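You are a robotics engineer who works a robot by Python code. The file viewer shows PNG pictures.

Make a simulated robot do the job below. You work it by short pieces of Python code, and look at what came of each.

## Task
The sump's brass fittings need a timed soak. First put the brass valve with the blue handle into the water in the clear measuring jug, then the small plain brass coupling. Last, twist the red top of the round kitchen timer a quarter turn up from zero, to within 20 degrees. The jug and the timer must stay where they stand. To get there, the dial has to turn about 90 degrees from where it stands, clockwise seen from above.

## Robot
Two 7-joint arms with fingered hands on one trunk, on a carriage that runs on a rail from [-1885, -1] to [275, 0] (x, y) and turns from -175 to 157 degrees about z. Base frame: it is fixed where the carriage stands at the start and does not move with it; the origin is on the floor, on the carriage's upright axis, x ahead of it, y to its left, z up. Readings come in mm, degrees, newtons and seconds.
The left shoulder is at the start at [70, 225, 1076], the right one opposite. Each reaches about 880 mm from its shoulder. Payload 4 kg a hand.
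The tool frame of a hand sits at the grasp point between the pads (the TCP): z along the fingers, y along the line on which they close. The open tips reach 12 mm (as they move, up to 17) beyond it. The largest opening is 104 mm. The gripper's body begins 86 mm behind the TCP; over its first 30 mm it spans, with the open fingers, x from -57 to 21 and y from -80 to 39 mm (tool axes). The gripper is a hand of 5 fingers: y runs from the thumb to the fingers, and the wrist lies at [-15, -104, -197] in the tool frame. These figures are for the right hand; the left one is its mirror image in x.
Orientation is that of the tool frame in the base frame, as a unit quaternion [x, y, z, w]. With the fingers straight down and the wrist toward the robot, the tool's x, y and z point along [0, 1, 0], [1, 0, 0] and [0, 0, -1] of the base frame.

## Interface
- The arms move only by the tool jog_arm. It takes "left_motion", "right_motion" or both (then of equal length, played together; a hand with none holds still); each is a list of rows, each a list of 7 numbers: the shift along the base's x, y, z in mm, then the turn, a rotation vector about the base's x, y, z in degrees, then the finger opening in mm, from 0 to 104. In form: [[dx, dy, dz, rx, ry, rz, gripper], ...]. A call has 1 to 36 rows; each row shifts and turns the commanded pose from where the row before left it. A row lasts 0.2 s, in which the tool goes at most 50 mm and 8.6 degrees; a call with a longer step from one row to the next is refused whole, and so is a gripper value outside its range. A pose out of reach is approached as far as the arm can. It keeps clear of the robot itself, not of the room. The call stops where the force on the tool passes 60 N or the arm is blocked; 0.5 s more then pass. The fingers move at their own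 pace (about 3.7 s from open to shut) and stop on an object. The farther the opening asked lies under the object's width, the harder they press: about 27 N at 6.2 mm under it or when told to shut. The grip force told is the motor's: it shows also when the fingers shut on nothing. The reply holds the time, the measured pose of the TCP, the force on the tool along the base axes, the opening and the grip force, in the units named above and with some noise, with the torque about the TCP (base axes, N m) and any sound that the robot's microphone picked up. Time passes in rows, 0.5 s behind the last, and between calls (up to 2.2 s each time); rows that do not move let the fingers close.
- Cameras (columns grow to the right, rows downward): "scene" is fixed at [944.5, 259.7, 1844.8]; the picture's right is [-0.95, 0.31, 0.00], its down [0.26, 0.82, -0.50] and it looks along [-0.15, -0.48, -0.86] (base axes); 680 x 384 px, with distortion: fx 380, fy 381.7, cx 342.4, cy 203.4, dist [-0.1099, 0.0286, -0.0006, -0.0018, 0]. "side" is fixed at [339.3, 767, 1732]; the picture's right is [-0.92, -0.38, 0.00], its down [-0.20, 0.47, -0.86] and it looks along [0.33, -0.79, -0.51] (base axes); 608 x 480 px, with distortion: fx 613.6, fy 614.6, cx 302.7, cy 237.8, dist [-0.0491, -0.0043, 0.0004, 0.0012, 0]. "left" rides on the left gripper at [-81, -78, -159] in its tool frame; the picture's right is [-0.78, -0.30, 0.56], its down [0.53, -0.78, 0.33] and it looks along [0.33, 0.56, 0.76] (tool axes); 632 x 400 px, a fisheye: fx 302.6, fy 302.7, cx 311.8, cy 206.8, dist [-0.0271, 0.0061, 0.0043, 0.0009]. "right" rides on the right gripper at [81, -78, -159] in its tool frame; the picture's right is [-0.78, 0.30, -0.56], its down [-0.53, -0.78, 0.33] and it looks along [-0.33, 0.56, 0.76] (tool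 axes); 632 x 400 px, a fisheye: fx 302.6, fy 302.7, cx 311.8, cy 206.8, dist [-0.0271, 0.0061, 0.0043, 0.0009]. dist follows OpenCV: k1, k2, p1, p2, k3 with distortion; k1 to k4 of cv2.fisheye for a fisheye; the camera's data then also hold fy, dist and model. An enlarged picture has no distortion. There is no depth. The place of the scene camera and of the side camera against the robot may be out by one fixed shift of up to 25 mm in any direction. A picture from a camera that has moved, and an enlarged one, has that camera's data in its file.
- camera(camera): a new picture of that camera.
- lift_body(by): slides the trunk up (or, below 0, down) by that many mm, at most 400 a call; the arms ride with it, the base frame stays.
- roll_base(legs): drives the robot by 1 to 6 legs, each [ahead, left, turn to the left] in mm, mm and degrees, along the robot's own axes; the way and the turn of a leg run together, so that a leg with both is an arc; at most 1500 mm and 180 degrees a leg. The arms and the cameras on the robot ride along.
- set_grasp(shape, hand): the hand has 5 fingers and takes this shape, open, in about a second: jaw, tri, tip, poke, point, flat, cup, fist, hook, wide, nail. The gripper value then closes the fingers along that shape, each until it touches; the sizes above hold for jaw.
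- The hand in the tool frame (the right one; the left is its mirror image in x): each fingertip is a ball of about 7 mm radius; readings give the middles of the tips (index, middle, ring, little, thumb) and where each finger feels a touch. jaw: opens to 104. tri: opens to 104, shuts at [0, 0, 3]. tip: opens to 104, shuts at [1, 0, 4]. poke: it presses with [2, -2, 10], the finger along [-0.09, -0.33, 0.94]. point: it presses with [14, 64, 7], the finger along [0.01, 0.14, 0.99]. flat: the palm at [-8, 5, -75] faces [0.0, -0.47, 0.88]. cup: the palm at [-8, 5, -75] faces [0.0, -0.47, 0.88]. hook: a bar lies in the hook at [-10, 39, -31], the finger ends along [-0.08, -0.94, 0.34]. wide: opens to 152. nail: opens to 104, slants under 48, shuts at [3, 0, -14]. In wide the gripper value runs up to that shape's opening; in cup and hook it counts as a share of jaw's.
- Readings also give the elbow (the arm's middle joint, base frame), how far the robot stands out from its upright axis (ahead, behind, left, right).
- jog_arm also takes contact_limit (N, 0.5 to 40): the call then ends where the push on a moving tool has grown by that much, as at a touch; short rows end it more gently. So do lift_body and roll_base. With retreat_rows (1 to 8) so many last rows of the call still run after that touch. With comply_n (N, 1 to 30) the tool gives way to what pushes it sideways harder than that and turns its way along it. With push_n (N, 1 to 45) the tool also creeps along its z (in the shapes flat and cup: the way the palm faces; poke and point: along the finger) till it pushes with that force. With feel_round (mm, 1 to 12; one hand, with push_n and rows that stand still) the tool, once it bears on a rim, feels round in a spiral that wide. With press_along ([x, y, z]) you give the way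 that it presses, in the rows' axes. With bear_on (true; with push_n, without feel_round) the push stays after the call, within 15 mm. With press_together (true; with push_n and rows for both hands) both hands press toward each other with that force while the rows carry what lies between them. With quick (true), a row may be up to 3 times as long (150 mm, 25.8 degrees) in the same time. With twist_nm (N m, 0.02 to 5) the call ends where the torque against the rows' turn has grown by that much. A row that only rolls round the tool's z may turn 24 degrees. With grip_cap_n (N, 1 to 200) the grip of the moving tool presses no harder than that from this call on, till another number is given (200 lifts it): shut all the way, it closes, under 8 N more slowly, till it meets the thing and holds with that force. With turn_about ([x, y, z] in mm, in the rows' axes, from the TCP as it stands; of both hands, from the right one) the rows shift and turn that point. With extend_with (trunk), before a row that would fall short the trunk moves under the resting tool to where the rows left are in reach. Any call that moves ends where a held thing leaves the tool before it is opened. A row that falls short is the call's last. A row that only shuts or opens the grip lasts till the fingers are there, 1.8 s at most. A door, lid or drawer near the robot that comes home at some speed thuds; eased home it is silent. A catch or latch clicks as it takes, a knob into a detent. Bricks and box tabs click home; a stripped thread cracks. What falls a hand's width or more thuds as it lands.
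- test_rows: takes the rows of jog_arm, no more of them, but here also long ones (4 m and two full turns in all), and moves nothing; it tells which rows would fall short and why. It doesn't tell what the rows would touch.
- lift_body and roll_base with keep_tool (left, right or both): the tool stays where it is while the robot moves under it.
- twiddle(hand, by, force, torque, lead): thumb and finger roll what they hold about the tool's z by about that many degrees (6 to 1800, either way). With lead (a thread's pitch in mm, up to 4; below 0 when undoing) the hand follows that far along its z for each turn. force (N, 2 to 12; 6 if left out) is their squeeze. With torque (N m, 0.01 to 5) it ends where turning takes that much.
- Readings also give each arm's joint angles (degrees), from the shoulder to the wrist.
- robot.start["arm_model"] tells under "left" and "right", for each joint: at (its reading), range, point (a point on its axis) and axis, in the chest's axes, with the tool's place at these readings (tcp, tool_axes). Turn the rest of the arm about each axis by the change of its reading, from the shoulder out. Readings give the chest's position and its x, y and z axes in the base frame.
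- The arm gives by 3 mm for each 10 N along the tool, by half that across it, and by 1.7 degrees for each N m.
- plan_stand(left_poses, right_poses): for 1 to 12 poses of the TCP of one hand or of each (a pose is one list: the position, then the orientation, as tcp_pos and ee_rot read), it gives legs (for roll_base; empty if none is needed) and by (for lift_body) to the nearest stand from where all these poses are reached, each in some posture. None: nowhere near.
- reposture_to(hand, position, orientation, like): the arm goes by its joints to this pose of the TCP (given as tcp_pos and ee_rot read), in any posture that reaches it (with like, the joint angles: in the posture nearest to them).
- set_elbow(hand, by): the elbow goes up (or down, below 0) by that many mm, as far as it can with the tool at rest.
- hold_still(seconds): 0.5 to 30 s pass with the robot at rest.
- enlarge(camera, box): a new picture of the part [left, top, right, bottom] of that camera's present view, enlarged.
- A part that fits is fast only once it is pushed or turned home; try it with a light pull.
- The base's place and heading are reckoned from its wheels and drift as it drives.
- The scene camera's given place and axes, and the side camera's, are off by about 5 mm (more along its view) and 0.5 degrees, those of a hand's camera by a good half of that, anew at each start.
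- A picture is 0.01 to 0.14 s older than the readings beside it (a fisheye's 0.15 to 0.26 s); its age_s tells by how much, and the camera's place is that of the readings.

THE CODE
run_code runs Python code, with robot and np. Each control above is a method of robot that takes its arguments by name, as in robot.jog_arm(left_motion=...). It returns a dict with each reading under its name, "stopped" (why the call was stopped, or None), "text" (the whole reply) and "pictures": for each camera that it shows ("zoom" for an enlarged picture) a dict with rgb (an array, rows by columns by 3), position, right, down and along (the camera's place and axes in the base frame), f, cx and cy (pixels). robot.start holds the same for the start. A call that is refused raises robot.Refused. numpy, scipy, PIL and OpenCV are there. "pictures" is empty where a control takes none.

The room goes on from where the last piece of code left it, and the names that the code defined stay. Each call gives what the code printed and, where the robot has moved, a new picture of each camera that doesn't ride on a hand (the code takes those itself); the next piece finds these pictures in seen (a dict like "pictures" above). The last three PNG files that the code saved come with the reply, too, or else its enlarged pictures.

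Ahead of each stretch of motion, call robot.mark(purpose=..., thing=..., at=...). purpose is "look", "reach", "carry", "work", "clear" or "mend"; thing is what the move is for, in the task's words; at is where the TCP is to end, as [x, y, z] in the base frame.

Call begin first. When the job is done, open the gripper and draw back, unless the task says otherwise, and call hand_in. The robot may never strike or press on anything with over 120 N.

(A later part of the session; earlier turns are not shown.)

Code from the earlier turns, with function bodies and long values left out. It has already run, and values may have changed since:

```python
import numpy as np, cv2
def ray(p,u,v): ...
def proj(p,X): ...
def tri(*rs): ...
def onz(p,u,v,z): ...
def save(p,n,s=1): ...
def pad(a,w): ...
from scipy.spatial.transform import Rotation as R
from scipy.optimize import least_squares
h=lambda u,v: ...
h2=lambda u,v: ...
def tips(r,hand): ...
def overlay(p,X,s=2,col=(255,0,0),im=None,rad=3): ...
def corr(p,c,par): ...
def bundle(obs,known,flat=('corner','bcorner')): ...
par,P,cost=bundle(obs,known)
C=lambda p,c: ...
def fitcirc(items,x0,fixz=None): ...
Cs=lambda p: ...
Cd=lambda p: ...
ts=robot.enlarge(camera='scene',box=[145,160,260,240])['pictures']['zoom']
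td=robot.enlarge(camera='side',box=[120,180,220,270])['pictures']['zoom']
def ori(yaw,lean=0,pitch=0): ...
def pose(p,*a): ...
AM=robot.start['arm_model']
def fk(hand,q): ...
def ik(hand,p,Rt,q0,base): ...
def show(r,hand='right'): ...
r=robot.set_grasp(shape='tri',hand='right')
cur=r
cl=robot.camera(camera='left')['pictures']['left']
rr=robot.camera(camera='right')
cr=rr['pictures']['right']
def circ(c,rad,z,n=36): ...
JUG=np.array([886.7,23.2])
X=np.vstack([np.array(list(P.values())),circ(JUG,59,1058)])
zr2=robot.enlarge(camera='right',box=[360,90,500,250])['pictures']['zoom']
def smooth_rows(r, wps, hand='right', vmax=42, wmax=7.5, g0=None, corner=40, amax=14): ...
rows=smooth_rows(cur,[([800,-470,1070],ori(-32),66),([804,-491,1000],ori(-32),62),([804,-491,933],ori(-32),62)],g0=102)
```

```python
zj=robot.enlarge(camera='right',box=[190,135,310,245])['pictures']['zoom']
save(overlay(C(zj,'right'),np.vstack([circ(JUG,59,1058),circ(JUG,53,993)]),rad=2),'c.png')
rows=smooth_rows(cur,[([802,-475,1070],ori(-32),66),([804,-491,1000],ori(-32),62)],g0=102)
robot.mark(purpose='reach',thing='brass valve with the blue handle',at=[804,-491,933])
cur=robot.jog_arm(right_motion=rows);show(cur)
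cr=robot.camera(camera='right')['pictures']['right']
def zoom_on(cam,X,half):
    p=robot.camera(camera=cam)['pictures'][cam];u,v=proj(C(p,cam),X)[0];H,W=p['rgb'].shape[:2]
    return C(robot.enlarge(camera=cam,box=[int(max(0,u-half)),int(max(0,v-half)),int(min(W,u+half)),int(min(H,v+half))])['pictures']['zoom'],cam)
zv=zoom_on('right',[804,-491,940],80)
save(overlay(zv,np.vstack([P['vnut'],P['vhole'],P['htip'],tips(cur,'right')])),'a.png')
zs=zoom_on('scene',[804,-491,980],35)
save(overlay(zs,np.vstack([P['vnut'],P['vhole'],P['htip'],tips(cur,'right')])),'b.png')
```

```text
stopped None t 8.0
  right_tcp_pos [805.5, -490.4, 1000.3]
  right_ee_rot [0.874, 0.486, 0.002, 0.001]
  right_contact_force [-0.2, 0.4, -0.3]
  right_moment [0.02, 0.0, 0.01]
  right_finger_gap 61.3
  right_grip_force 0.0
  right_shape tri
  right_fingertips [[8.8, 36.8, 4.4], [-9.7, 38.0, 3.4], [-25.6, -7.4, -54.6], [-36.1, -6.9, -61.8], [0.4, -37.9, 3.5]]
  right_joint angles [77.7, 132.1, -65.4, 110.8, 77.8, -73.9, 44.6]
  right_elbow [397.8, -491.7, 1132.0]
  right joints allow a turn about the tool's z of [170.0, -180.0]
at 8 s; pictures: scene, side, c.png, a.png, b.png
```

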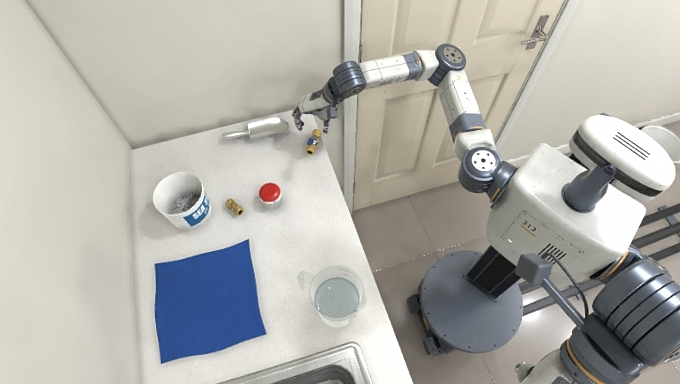

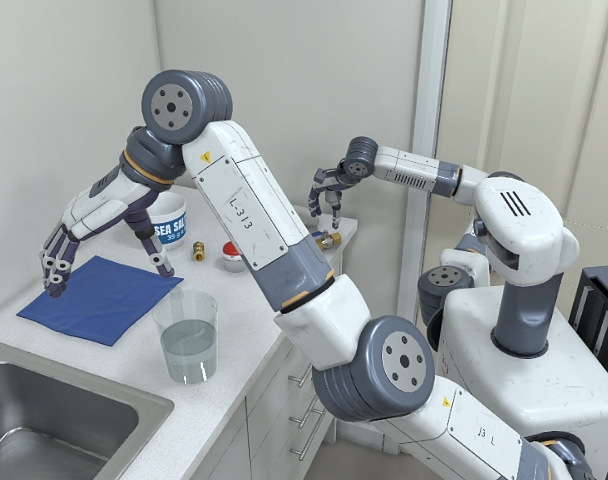

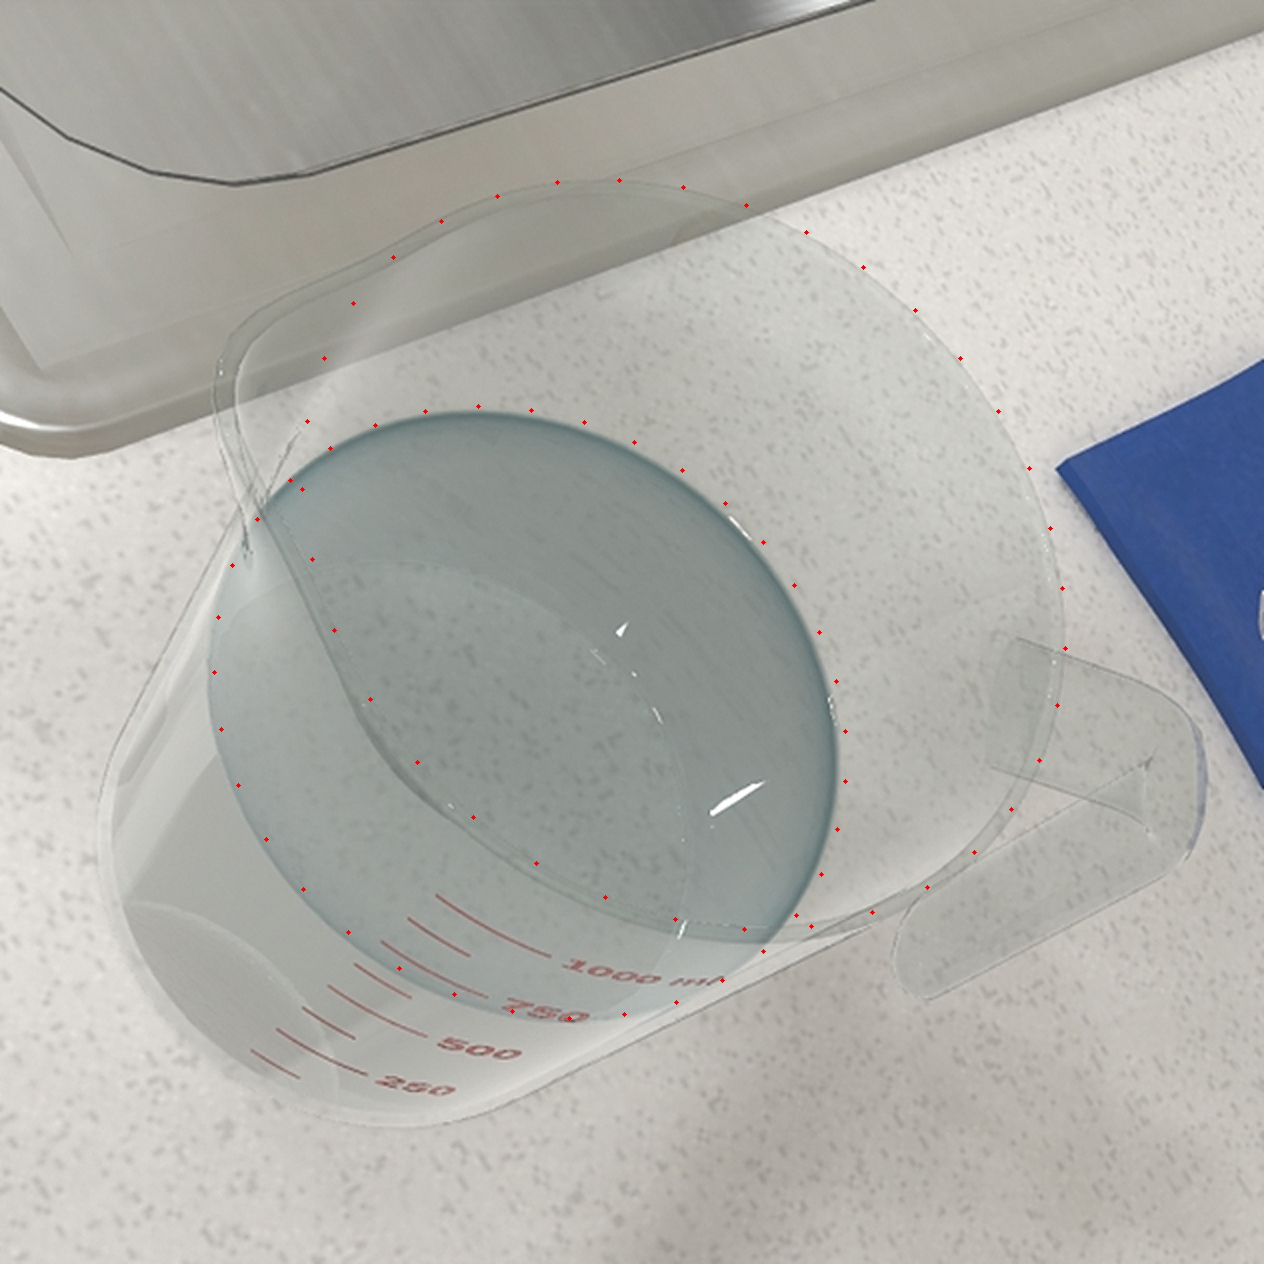

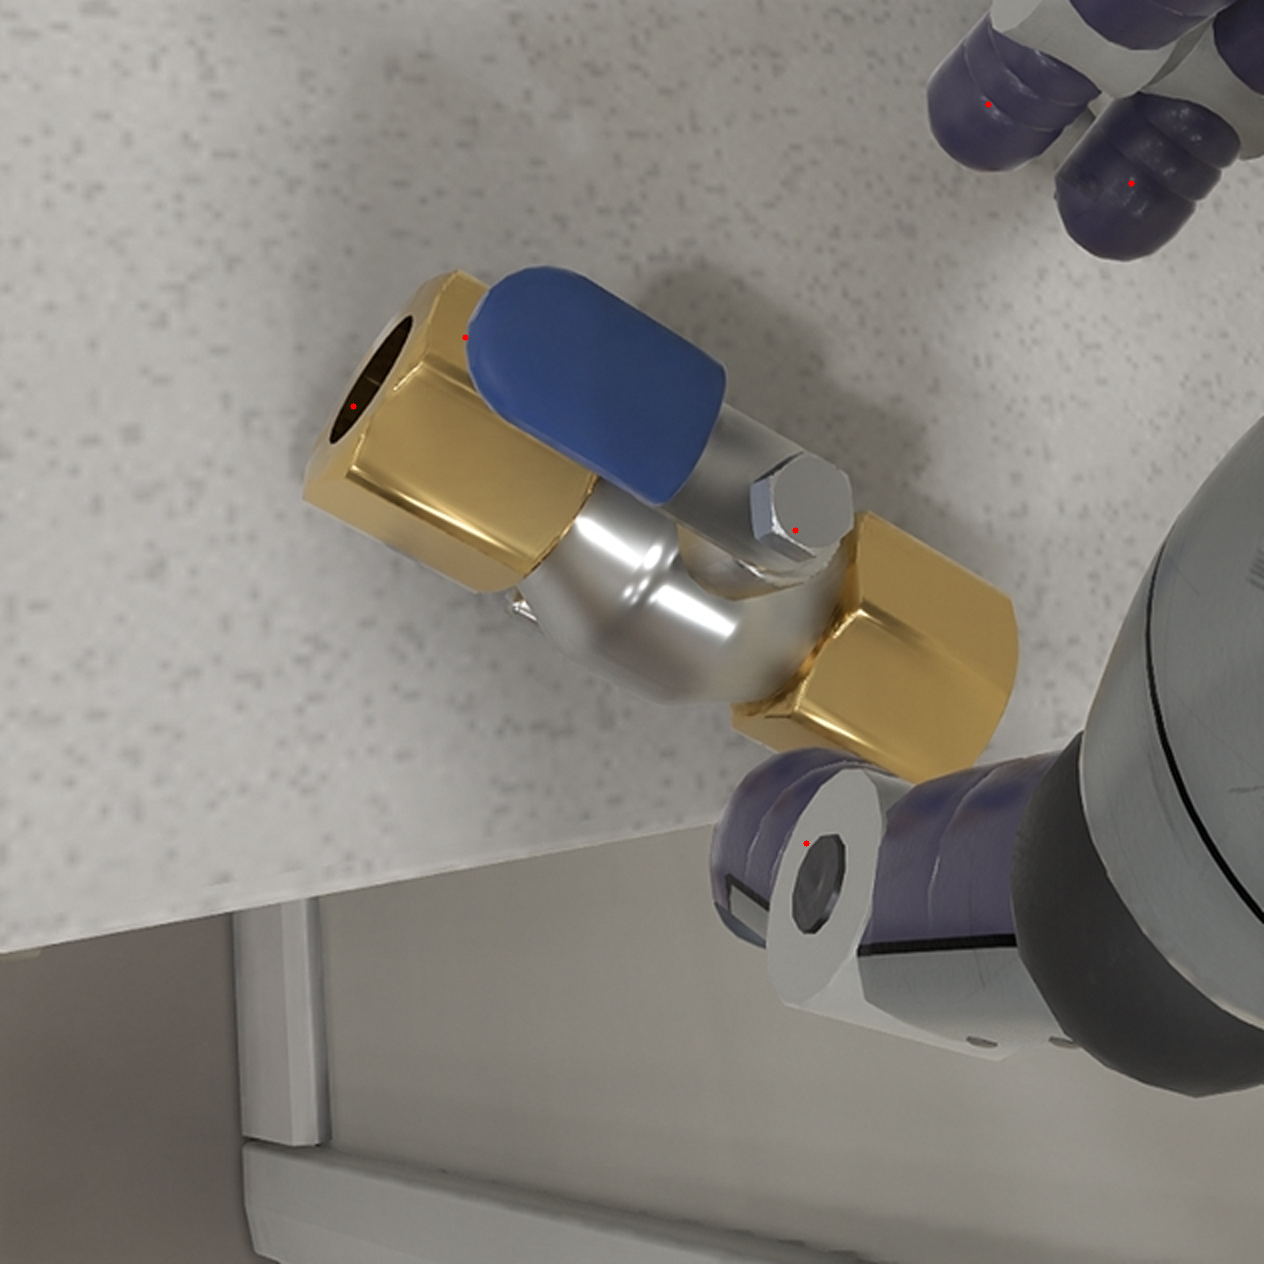

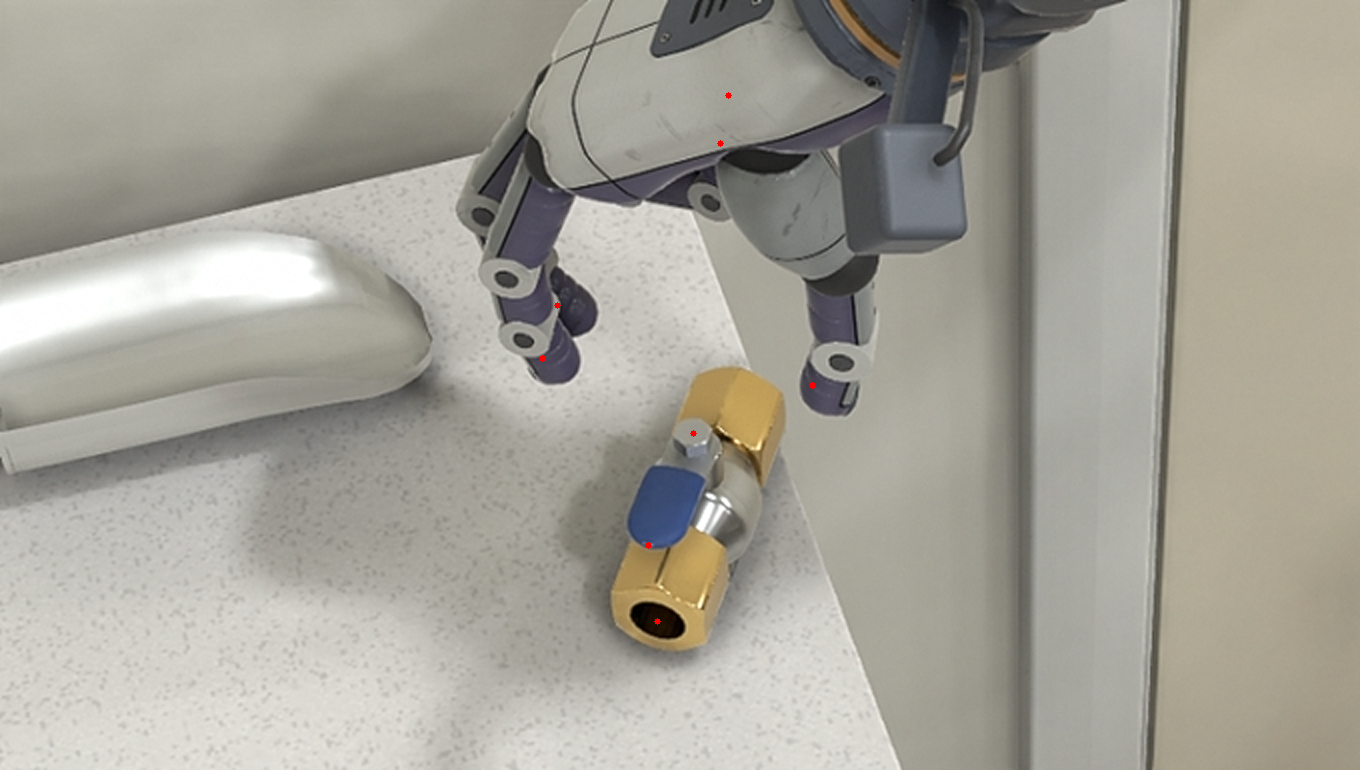

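```python
print(onz(zv,*h(812,500),964),onz(zv,*h(371,379),931.2))
print(onz(zv,*h(812,500),967),onz(zv,*h(371,379),934.2))
zd=zoom_on('side',[804,-491,1020],42)
save(overlay(zd,np.vstack([P['vnut'],P['vhole'],P['htip'],tips(cur,'right')])),'b.png')
print(tips(cur,'right'))
Zj=C(zj,'right')
print(fitcirc([(Zj,[h(600,180),h(915,315),h(1061,640),h(1010,817),h(872,922),h(730,941),h(600,912),h(520,872)])],[887,23,1058,59],fixz=1058))
print(fitcirc([(Zj,[h(480,411),h(209,680),h(300,894),h(580,1021),h(838,770),h(722,508),h(330,447),h(800,905)])],[887,23,993,53],fixz=993))
```

```text
[ 806.7 -493.7  964. ] [ 829.2 -457.7  931.2]
[ 806.3 -492.   967. ] [ 828.5 -456.7  934.2]
[[ 841.42 -502.34  996.06]
 [ 832.68 -518.69  997.02]
 [ 785.46 -508.25 1054.81]
 [ 780.31 -517.44 1061.98]
 [ 773.53 -470.06  996.66]]
(array([ 884.9,   22.9, 1058. ,   59.8]), array([-0.1,  0.2, -0.3,  0.1,  0. , -0. ,  0. ,  0. ]))
(array([ 885.4,   23.1, 2325.7,   52.8]), array([-0.2, -0.1, -0.1,  0.1, -0.4,  0.2,  0.2,  0.2]))
at 8 s; pictures: b.png
```

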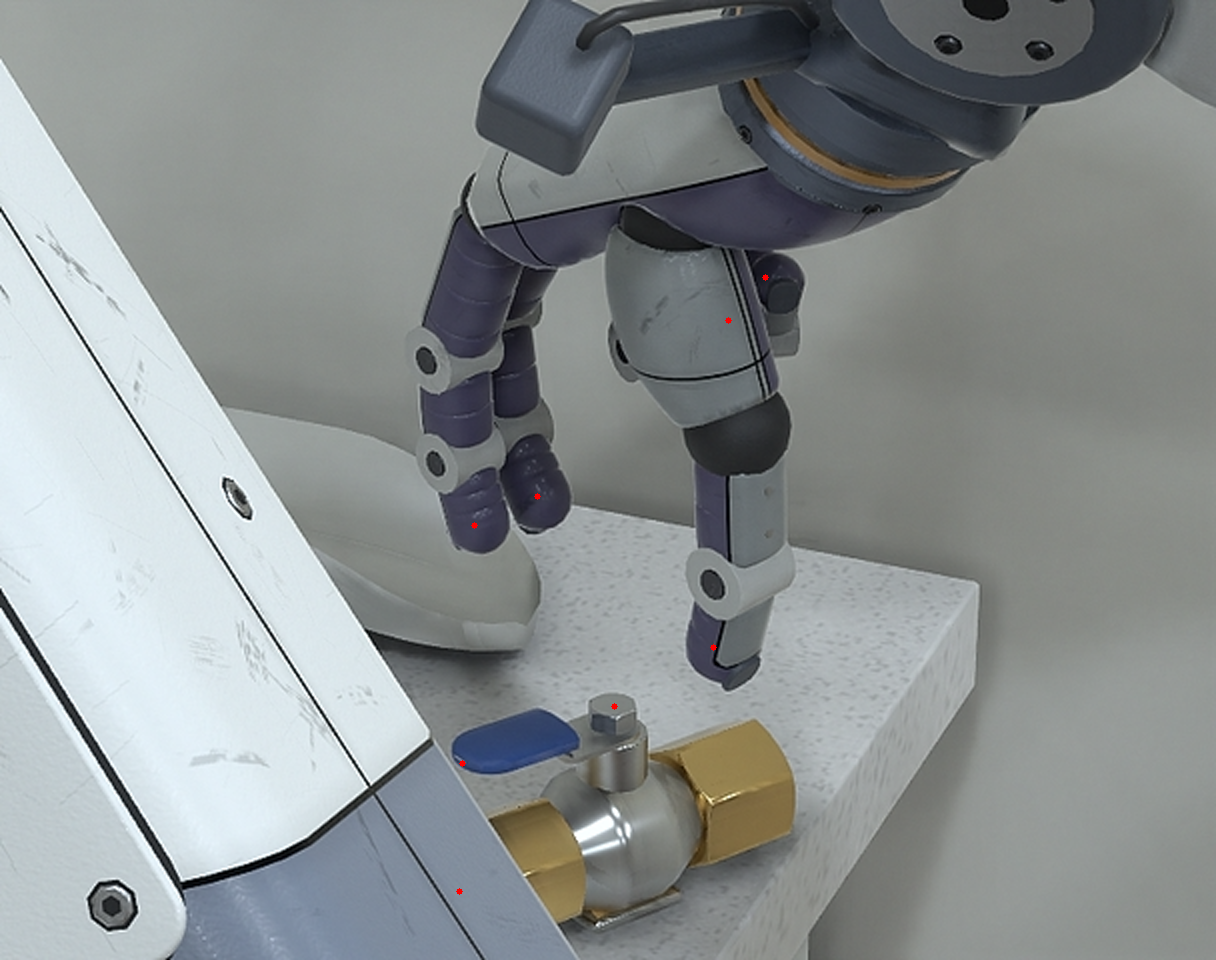

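```python
rows=smooth_rows(cur,[([806.5,-493.6,934.5],ori(-32),50)],g0=61,vmax=18,amax=8)
cur=robot.jog_arm(right_motion=rows);show(cur)
if cur['stopped'] is None and np.linalg.norm(cur['right_contact_force'])<3:
    cur=robot.jog_arm(right_motion=[[0,0,0,0,0,0,20]],grip_cap_n=20);show(cur)
zv=zoom_on('right',cur['right_tcp_pos'],100)
save(overlay(zv,tips(cur,'right')),'a.png')
zd=zoom_on('side',[804,-491,960],42);save(zd,'b.png',2)
zs=zoom_on('scene',[804,-491,960],35);save(zs,'c.png',2)
```

```text
stopped None t 9.3
  right_tcp_pos [805.1, -494.0, 932.8]
  right_ee_rot [0.876, 0.482, -0.001, -0.002]
  right_contact_force [-0.5, -0.1, -0.5]
  right_moment [0.03, 0.01, 0.0]
  right_finger_gap 48.9
  right_grip_force 0.1
  right_shape tri
  right_fingertips [[8.7, 32.4, 3.8], [-9.5, 32.0, 3.9], [-24.8, -7.0, -54.1], [-36.1, -6.9, -61.8], [0.3, -32.2, 3.2]]
  right_joint angles [80.1, 132.7, -77.6, 113.2, 71.3, -66.1, 48.9]
  right_elbow [394.8, -492.7, 1116.2]
  right joints allow a turn about the tool's z of [170.0, -140.0]
stopped None t 10.7
  left_mean force [0.1, -0.15, -0.06]
  right_tcp_pos [805.0, -493.9, 933.0]
  right_ee_rot [0.876, 0.482, 0.0, -0.002]
  right_contact_force [-0.7, -0.4, 0.5]
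  right_mean force [-0.15, 0.17, 0.27]
  right_moment [0.0, 0.01, -0.01]
  right_finger_gap 26.6
  right_grip_force 19.2
  right_shape tri
  right_fingertips [[9.2, 18.4, 4.0], [-8.7, 19.3, 3.9], [-23.8, -8.3, -60.9], [-35.7, -8.5, -66.2], [-0.1, -21.9, 2.9]]
  right_touch [[7.3, 14.8, 4.8], [-7.3, 16.1, 5.5], None, None, [-0.6, -17.0, 3.6]]
  right_joint angles [80.1, 132.7, -77.6, 113.3, 71.3, -66.1, 48.9]
  right_elbow [394.8, -492.7, 1116.2]
  right joints allow a turn about the tool's z of [170.0, -140.0]
at 11 s; pictures: scene, side, a.png, b.png, c.png
```

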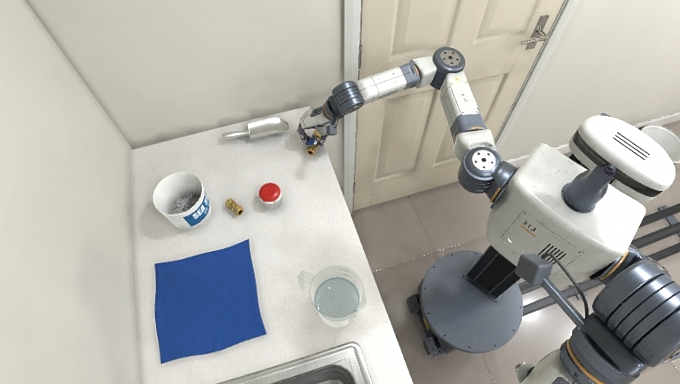

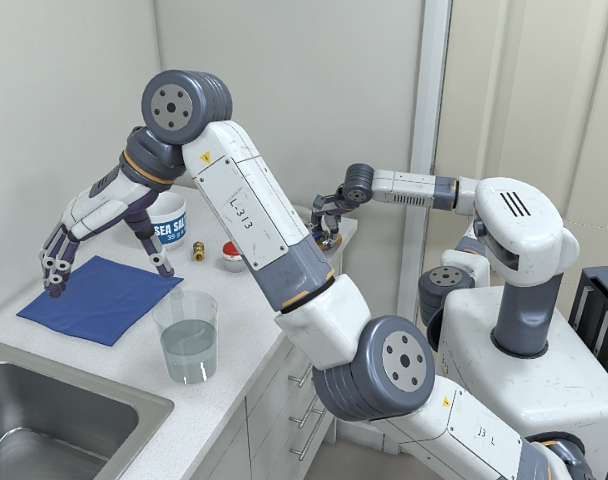

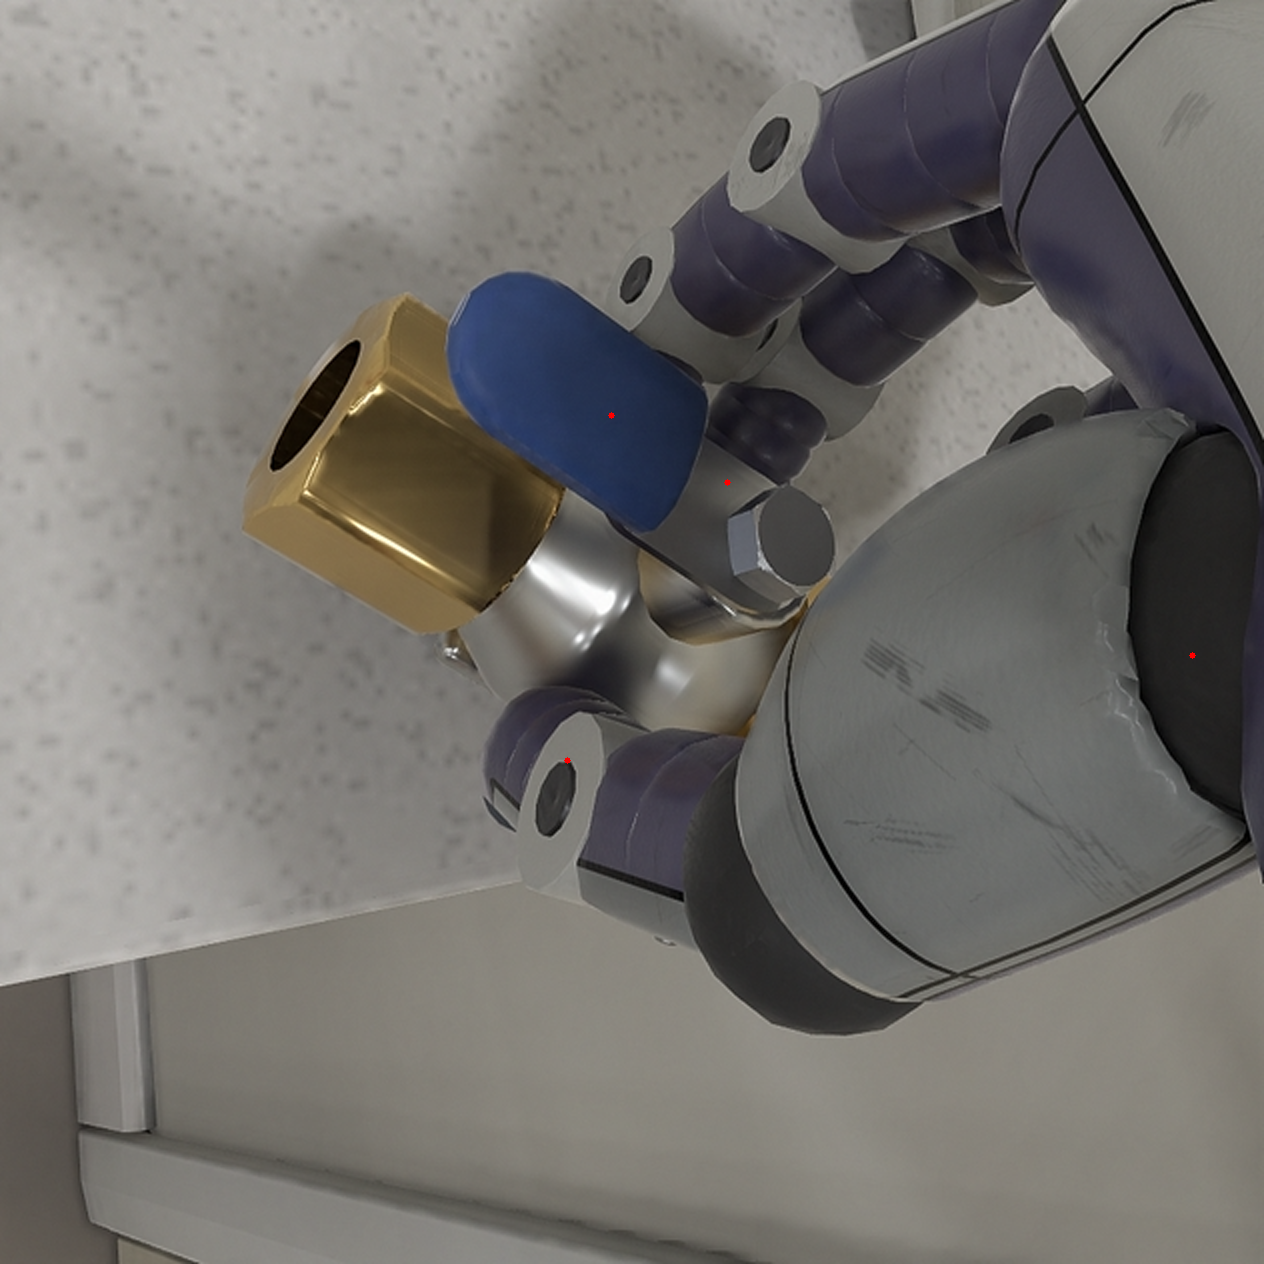

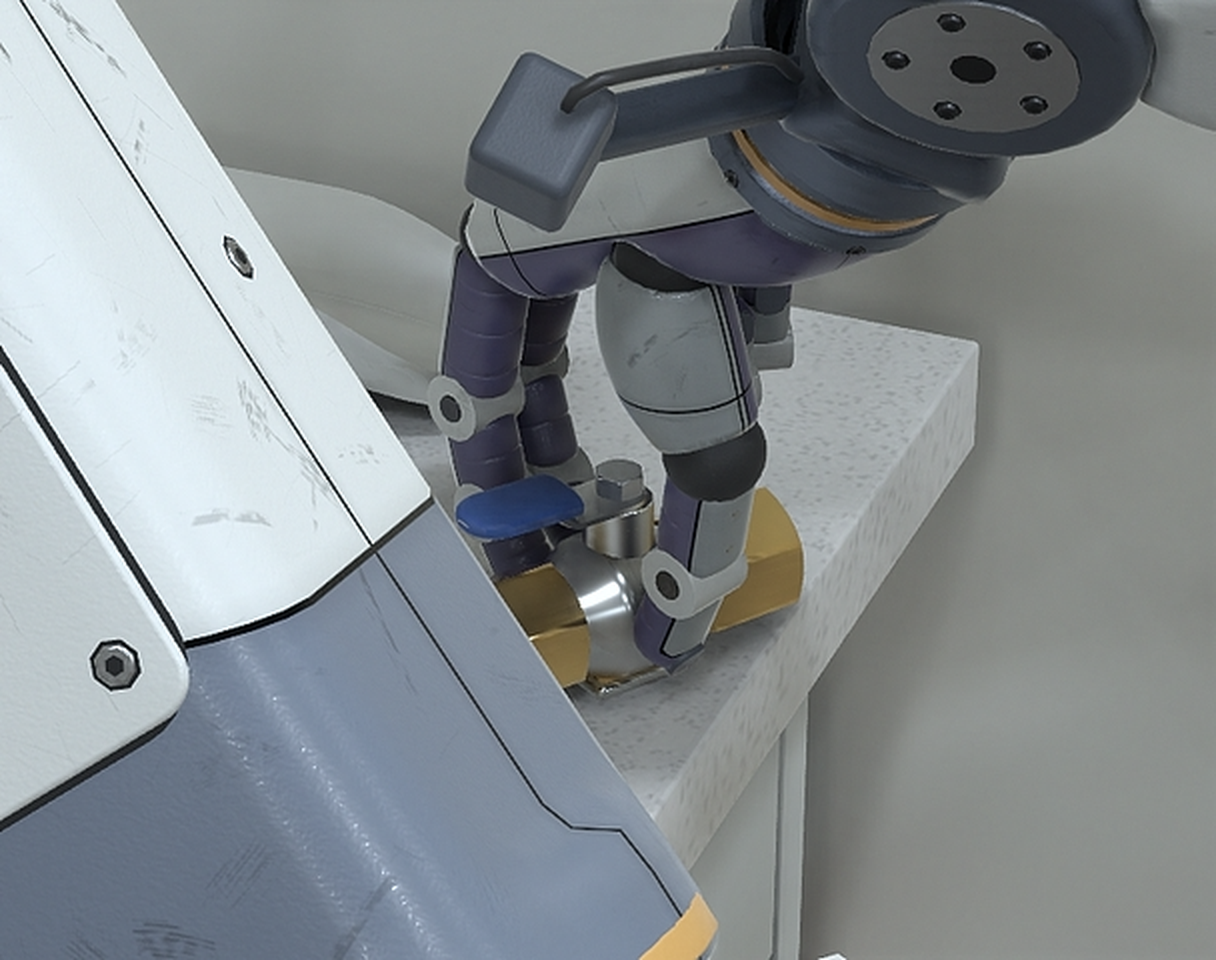

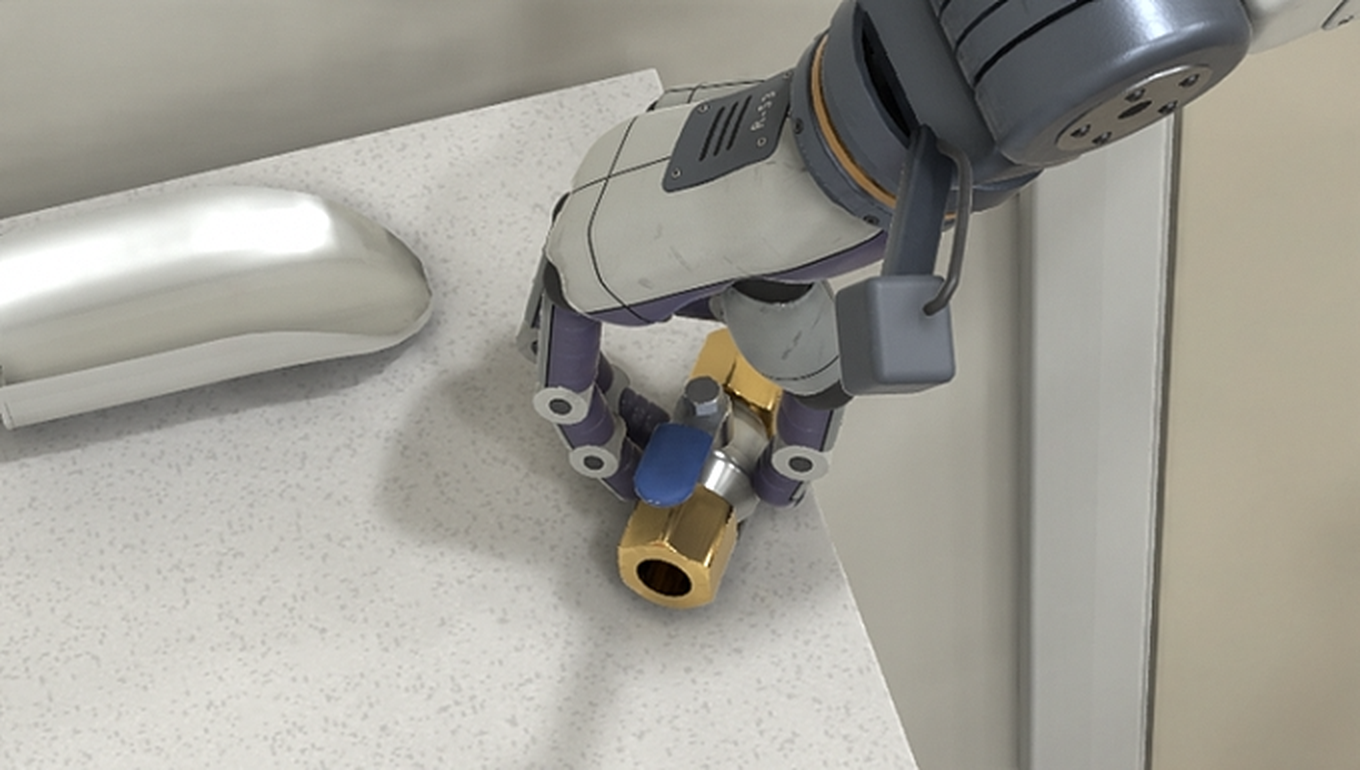

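```python
def totool(r,X,hand='right'): return R.from_quat(r[hand+'_ee_rot']).inv().apply(np.array(X)-np.array(r[hand+'_tcp_pos'])).round(1)
off=np.array([3,-2.5,0])
def sh(p,off):
    q=dict(p);q['position']=p['position']+off;return q
for n,a,b,c in [('iPIP',(450,410),(559,406),(769,144)),('tIP',(666,585),(801,464),(555,797)),('nut',(619,473),(701,389),(795,538))]:
    X,e=tri(ray(sh(zd,off),*h(*a)),ray(sh(zs,off),*h(*b)),ray(zv,*h(*c)));print(n,totool(cur,X),e)
X,e=tri(ray(sh(zs,off),*h(593,463)),ray(zv,*h(637,279)));print('iDIP',totool(cur,X),e)
X,e=tri(ray(sh(zs,off),*h(663,577)),ray(zv,*h(316,405)));print('hole',totool(cur,X),e)
rows=smooth_rows(cur,[([808,-490,1030],ori(-32),20),([840,-300,1125],ori(-10),20),([883,15,1125],ori(25),20),([885,23,1095],ori(25),20)],vmax=38,amax=9,corner=50)
print(len(rows),robot.test_rows(right_motion=rows+[[0,0,-45,0,0,0,20]]*2)['text'])
print((np.cumsum(np.array(rows)[:,:3],0)+cur['right_tcp_pos']).round())
```

```text
iPIP [ 21.4  33.5 -36.5] [0.8, 0.1, 0.9]
tIP [ 12.1 -33.3 -21.1] [0.6, 0.2, 0.7]
nut [  0.7  -1.3 -30.2] [0.7, 0.4, 0.9]
iDIP [ 18.8  26.8 -11.1] [0.0, 0.0]
hole [42.1 -0.3  3.8] [0.3, 0.3]
21 every row is in reach
right fingertips at the last pose, as now bent (base frame): [[899.0, 38.0, 1001.0], [908.0, 22.0, 1001.0], [888.0, -3.0, 1066.0], [893.0, -14.0, 1073.0], [866.0, 13.0, 1002.0]]
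[[ 805. -494.  942.]
 [ 806. -493.  959.]
 [ 807. -491.  986.]
 [ 808. -485. 1018.]
 [ 812. -464. 1042.]
 [ 818. -432. 1059.]
 [ 823. -399. 1076.]
 [ 829. -366. 1092.]
 [ 834. -333. 1108.]
 [ 840. -299. 1121.]
 [ 845. -263. 1125.]
 [ 850. -226. 1125.]
 [ 855. -189. 1125.]
 [ 860. -152. 1125.]
 [ 865. -115. 1125.]
 [ 870.  -79. 1125.]
 [ 875.  -42. 1125.]
 [ 880.   -9. 1122.]
 [ 883.   11. 1113.]
 [ 884.   19. 1102.]
 [ 885.   23. 1095.]]
at 11 s; pictures: scene, side
```

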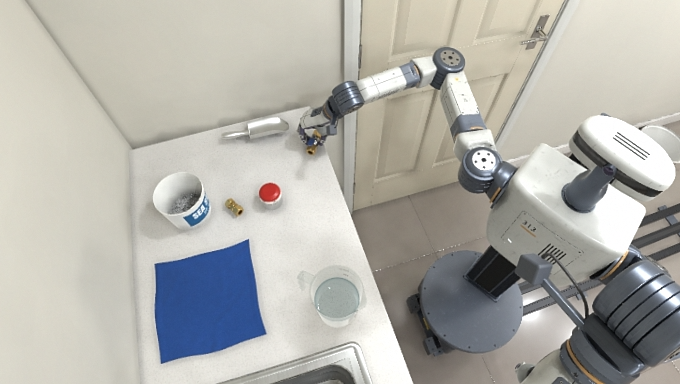

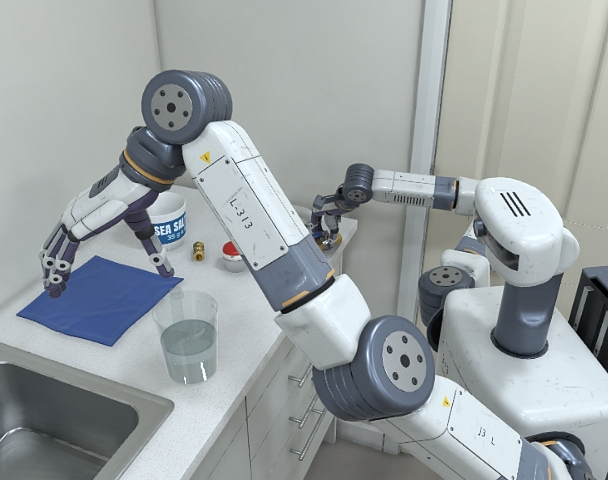

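```python
robot.mark(purpose='carry',thing='brass valve with the blue handle',at=[885,23,1010])
cur=robot.jog_arm(right_motion=rows);show(cur)
JUG=np.array([885,23.])
def jugviews():
    global zv,zd,zs
    zv=zoom_on('right',[*JUG,1058],130)
    save(overlay(zv,np.vstack([circ(JUG,59.5,1058),circ(JUG,53,993)]),rad=2),'a.png')
    zd=zoom_on('side',[*JUG,1030],75);save(overlay(zd,tips(cur,'right')),'b.png')
    zs=zoom_on('scene',[*JUG,1050],42);save(overlay(zs,tips(cur,'right')),'c.png')
jugviews()
```

```text
stopped None t 15.3
  right_tcp_pos [884.6, 21.2, 1095.4]
  right_ee_rot [0.537, 0.843, -0.002, 0.003]
  right_contact_force [-0.2, 0.2, -2.3]
  right_moment [0.01, 0.0, -0.02]
  right_finger_gap 25.4
  right_grip_force 20.1
  right_shape tri
  right_fingertips [[8.6, 20.4, 3.7], [-8.1, 19.8, 4.1], [-24.4, -3.8, -66.1], [-37.4, -5.9, -70.7], [1.1, -20.5, 2.8]]
  right_touch [[7.2, 15.8, 3.5], [-6.4, 15.7, 5.0], None, None, [0.8, -16.9, 3.1]]
  right_joint angles [-19.2, 134.1, 34.5, 105.8, 104.5, -59.2, 48.3]
  right_elbow [646.7, -317.2, 1303.6]
  right joints allow a turn about the tool's z of [80.0, -140.0]
at 15 s; pictures: scene, side, a.png, b.png, c.png
```

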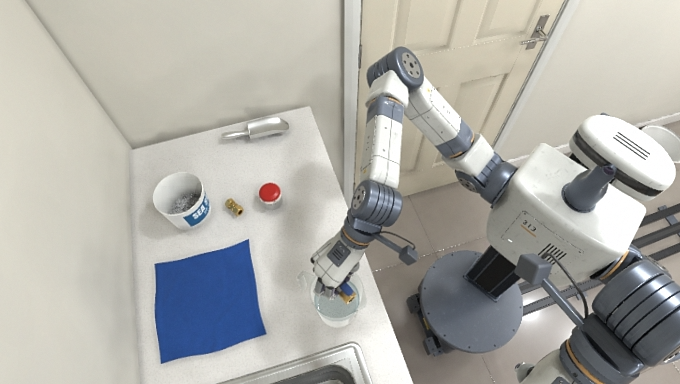

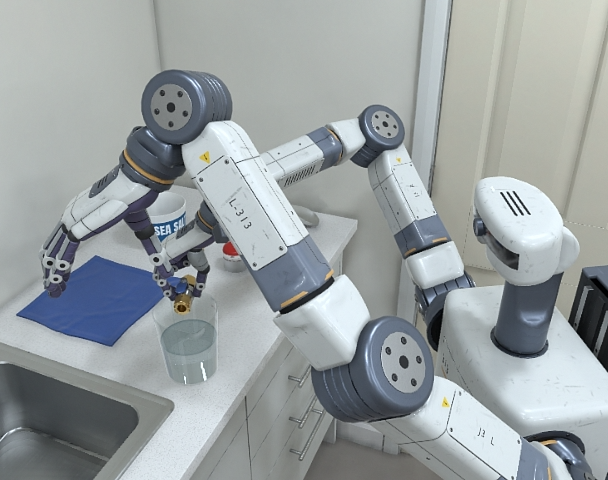

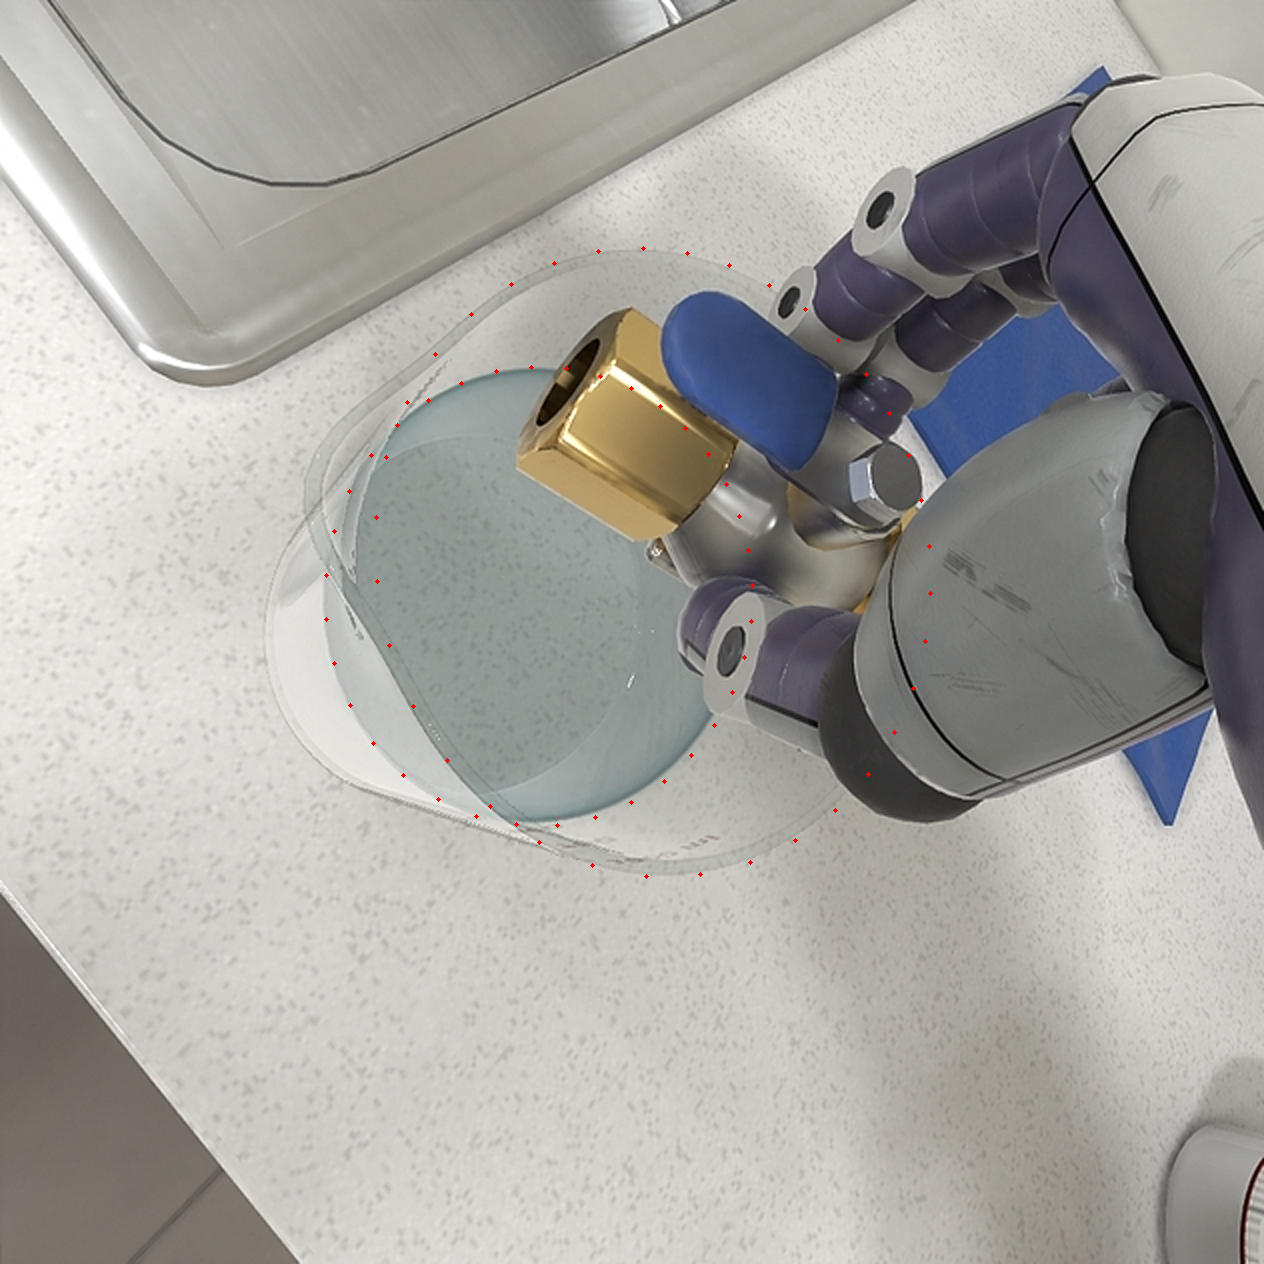

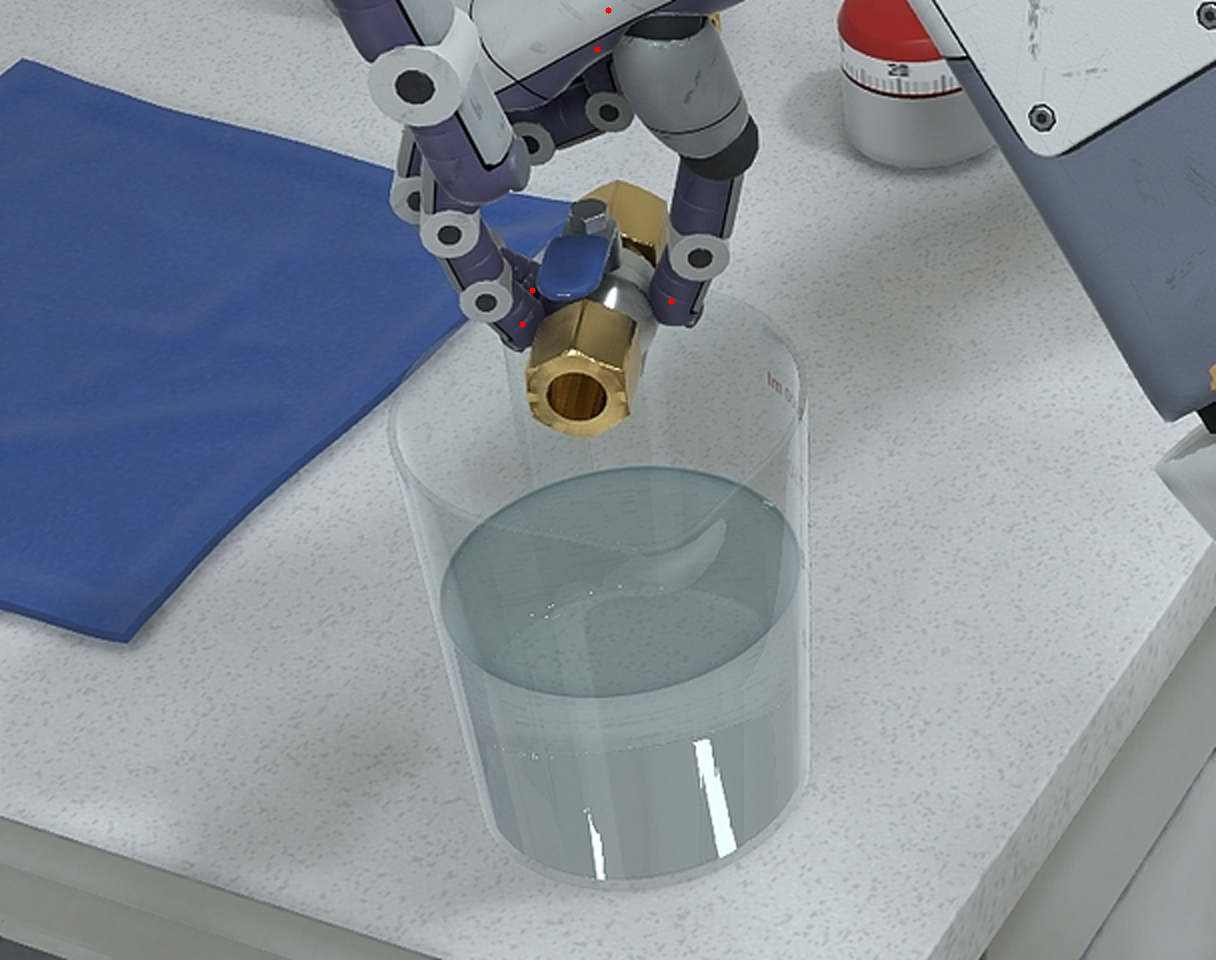

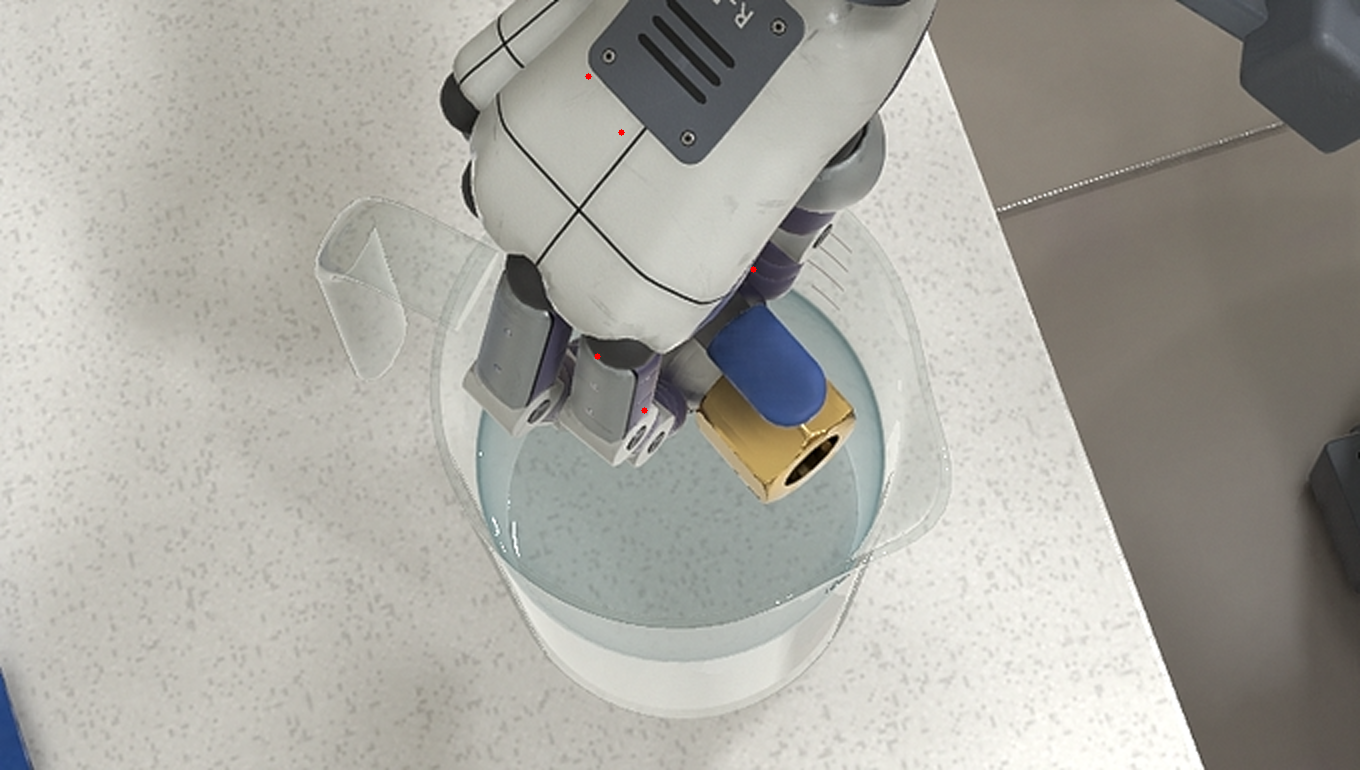

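```python
off=np.array([-1.5,0,0])
X,e=tri(ray(sh(zd,off),*h(413,202)),ray(sh(zs,off),*h(539,411)));print('mPIP',totool(cur,X),e)
X,e=tri(ray(sh(zd,off),*h(450,234)),ray(sh(zs,off),*h(636,437)));print('iPIP',totool(cur,X),e)
X,e=tri(ray(sh(zd,off),*h(720,140)),ray(zv,*h(925,712)));print('tMCP',totool(cur,X),e)
rows=smooth_rows(cur,[([884.5,23,1010],ori(25),20)],vmax=8,amax=4)
cur=robot.jog_arm(right_motion=rows,contact_limit=2.5);show(cur)
jugviews()
```

```text
mPIP [  3.4  44.4 -35.4] [1.1, 1.1]
iPIP [ 21.8  32.1 -36.8] [0.3, 0.3]
tMCP [  4.9 -40.7 -53.6] [0.1, 0.1]
stopped None t 19.3
  right_tcp_pos [884.4, 24.8, 1009.6]
  right_ee_rot [0.537, 0.844, 0.001, 0.002]
  right_contact_force [0.4, -0.4, -3.0]
  right_moment [0.0, 0.01, -0.02]
  right_finger_gap 25.4
  right_grip_force 20.0
  right_shape tri
  right_fingertips [[8.6, 20.4, 3.7], [-8.1, 19.8, 4.1], [-24.4, -3.8, -66.1], [-37.4, -5.9, -70.7], [1.1, -20.5, 2.8]]
  right_touch [[6.5, 15.6, 3.9], [-6.5, 16.6, 5.0], None, None, [-0.3, -16.3, 3.0]]
  right_joint angles [-24.2, 132.7, 28.8, 114.0, 91.8, -49.6, 59.9]
  right_elbow [660.8, -314.2, 1285.7]
  right joints allow a turn about the tool's z of [90.0, -160.0]
at 19 s; pictures: scene, side, a.png, b.png, c.png
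```

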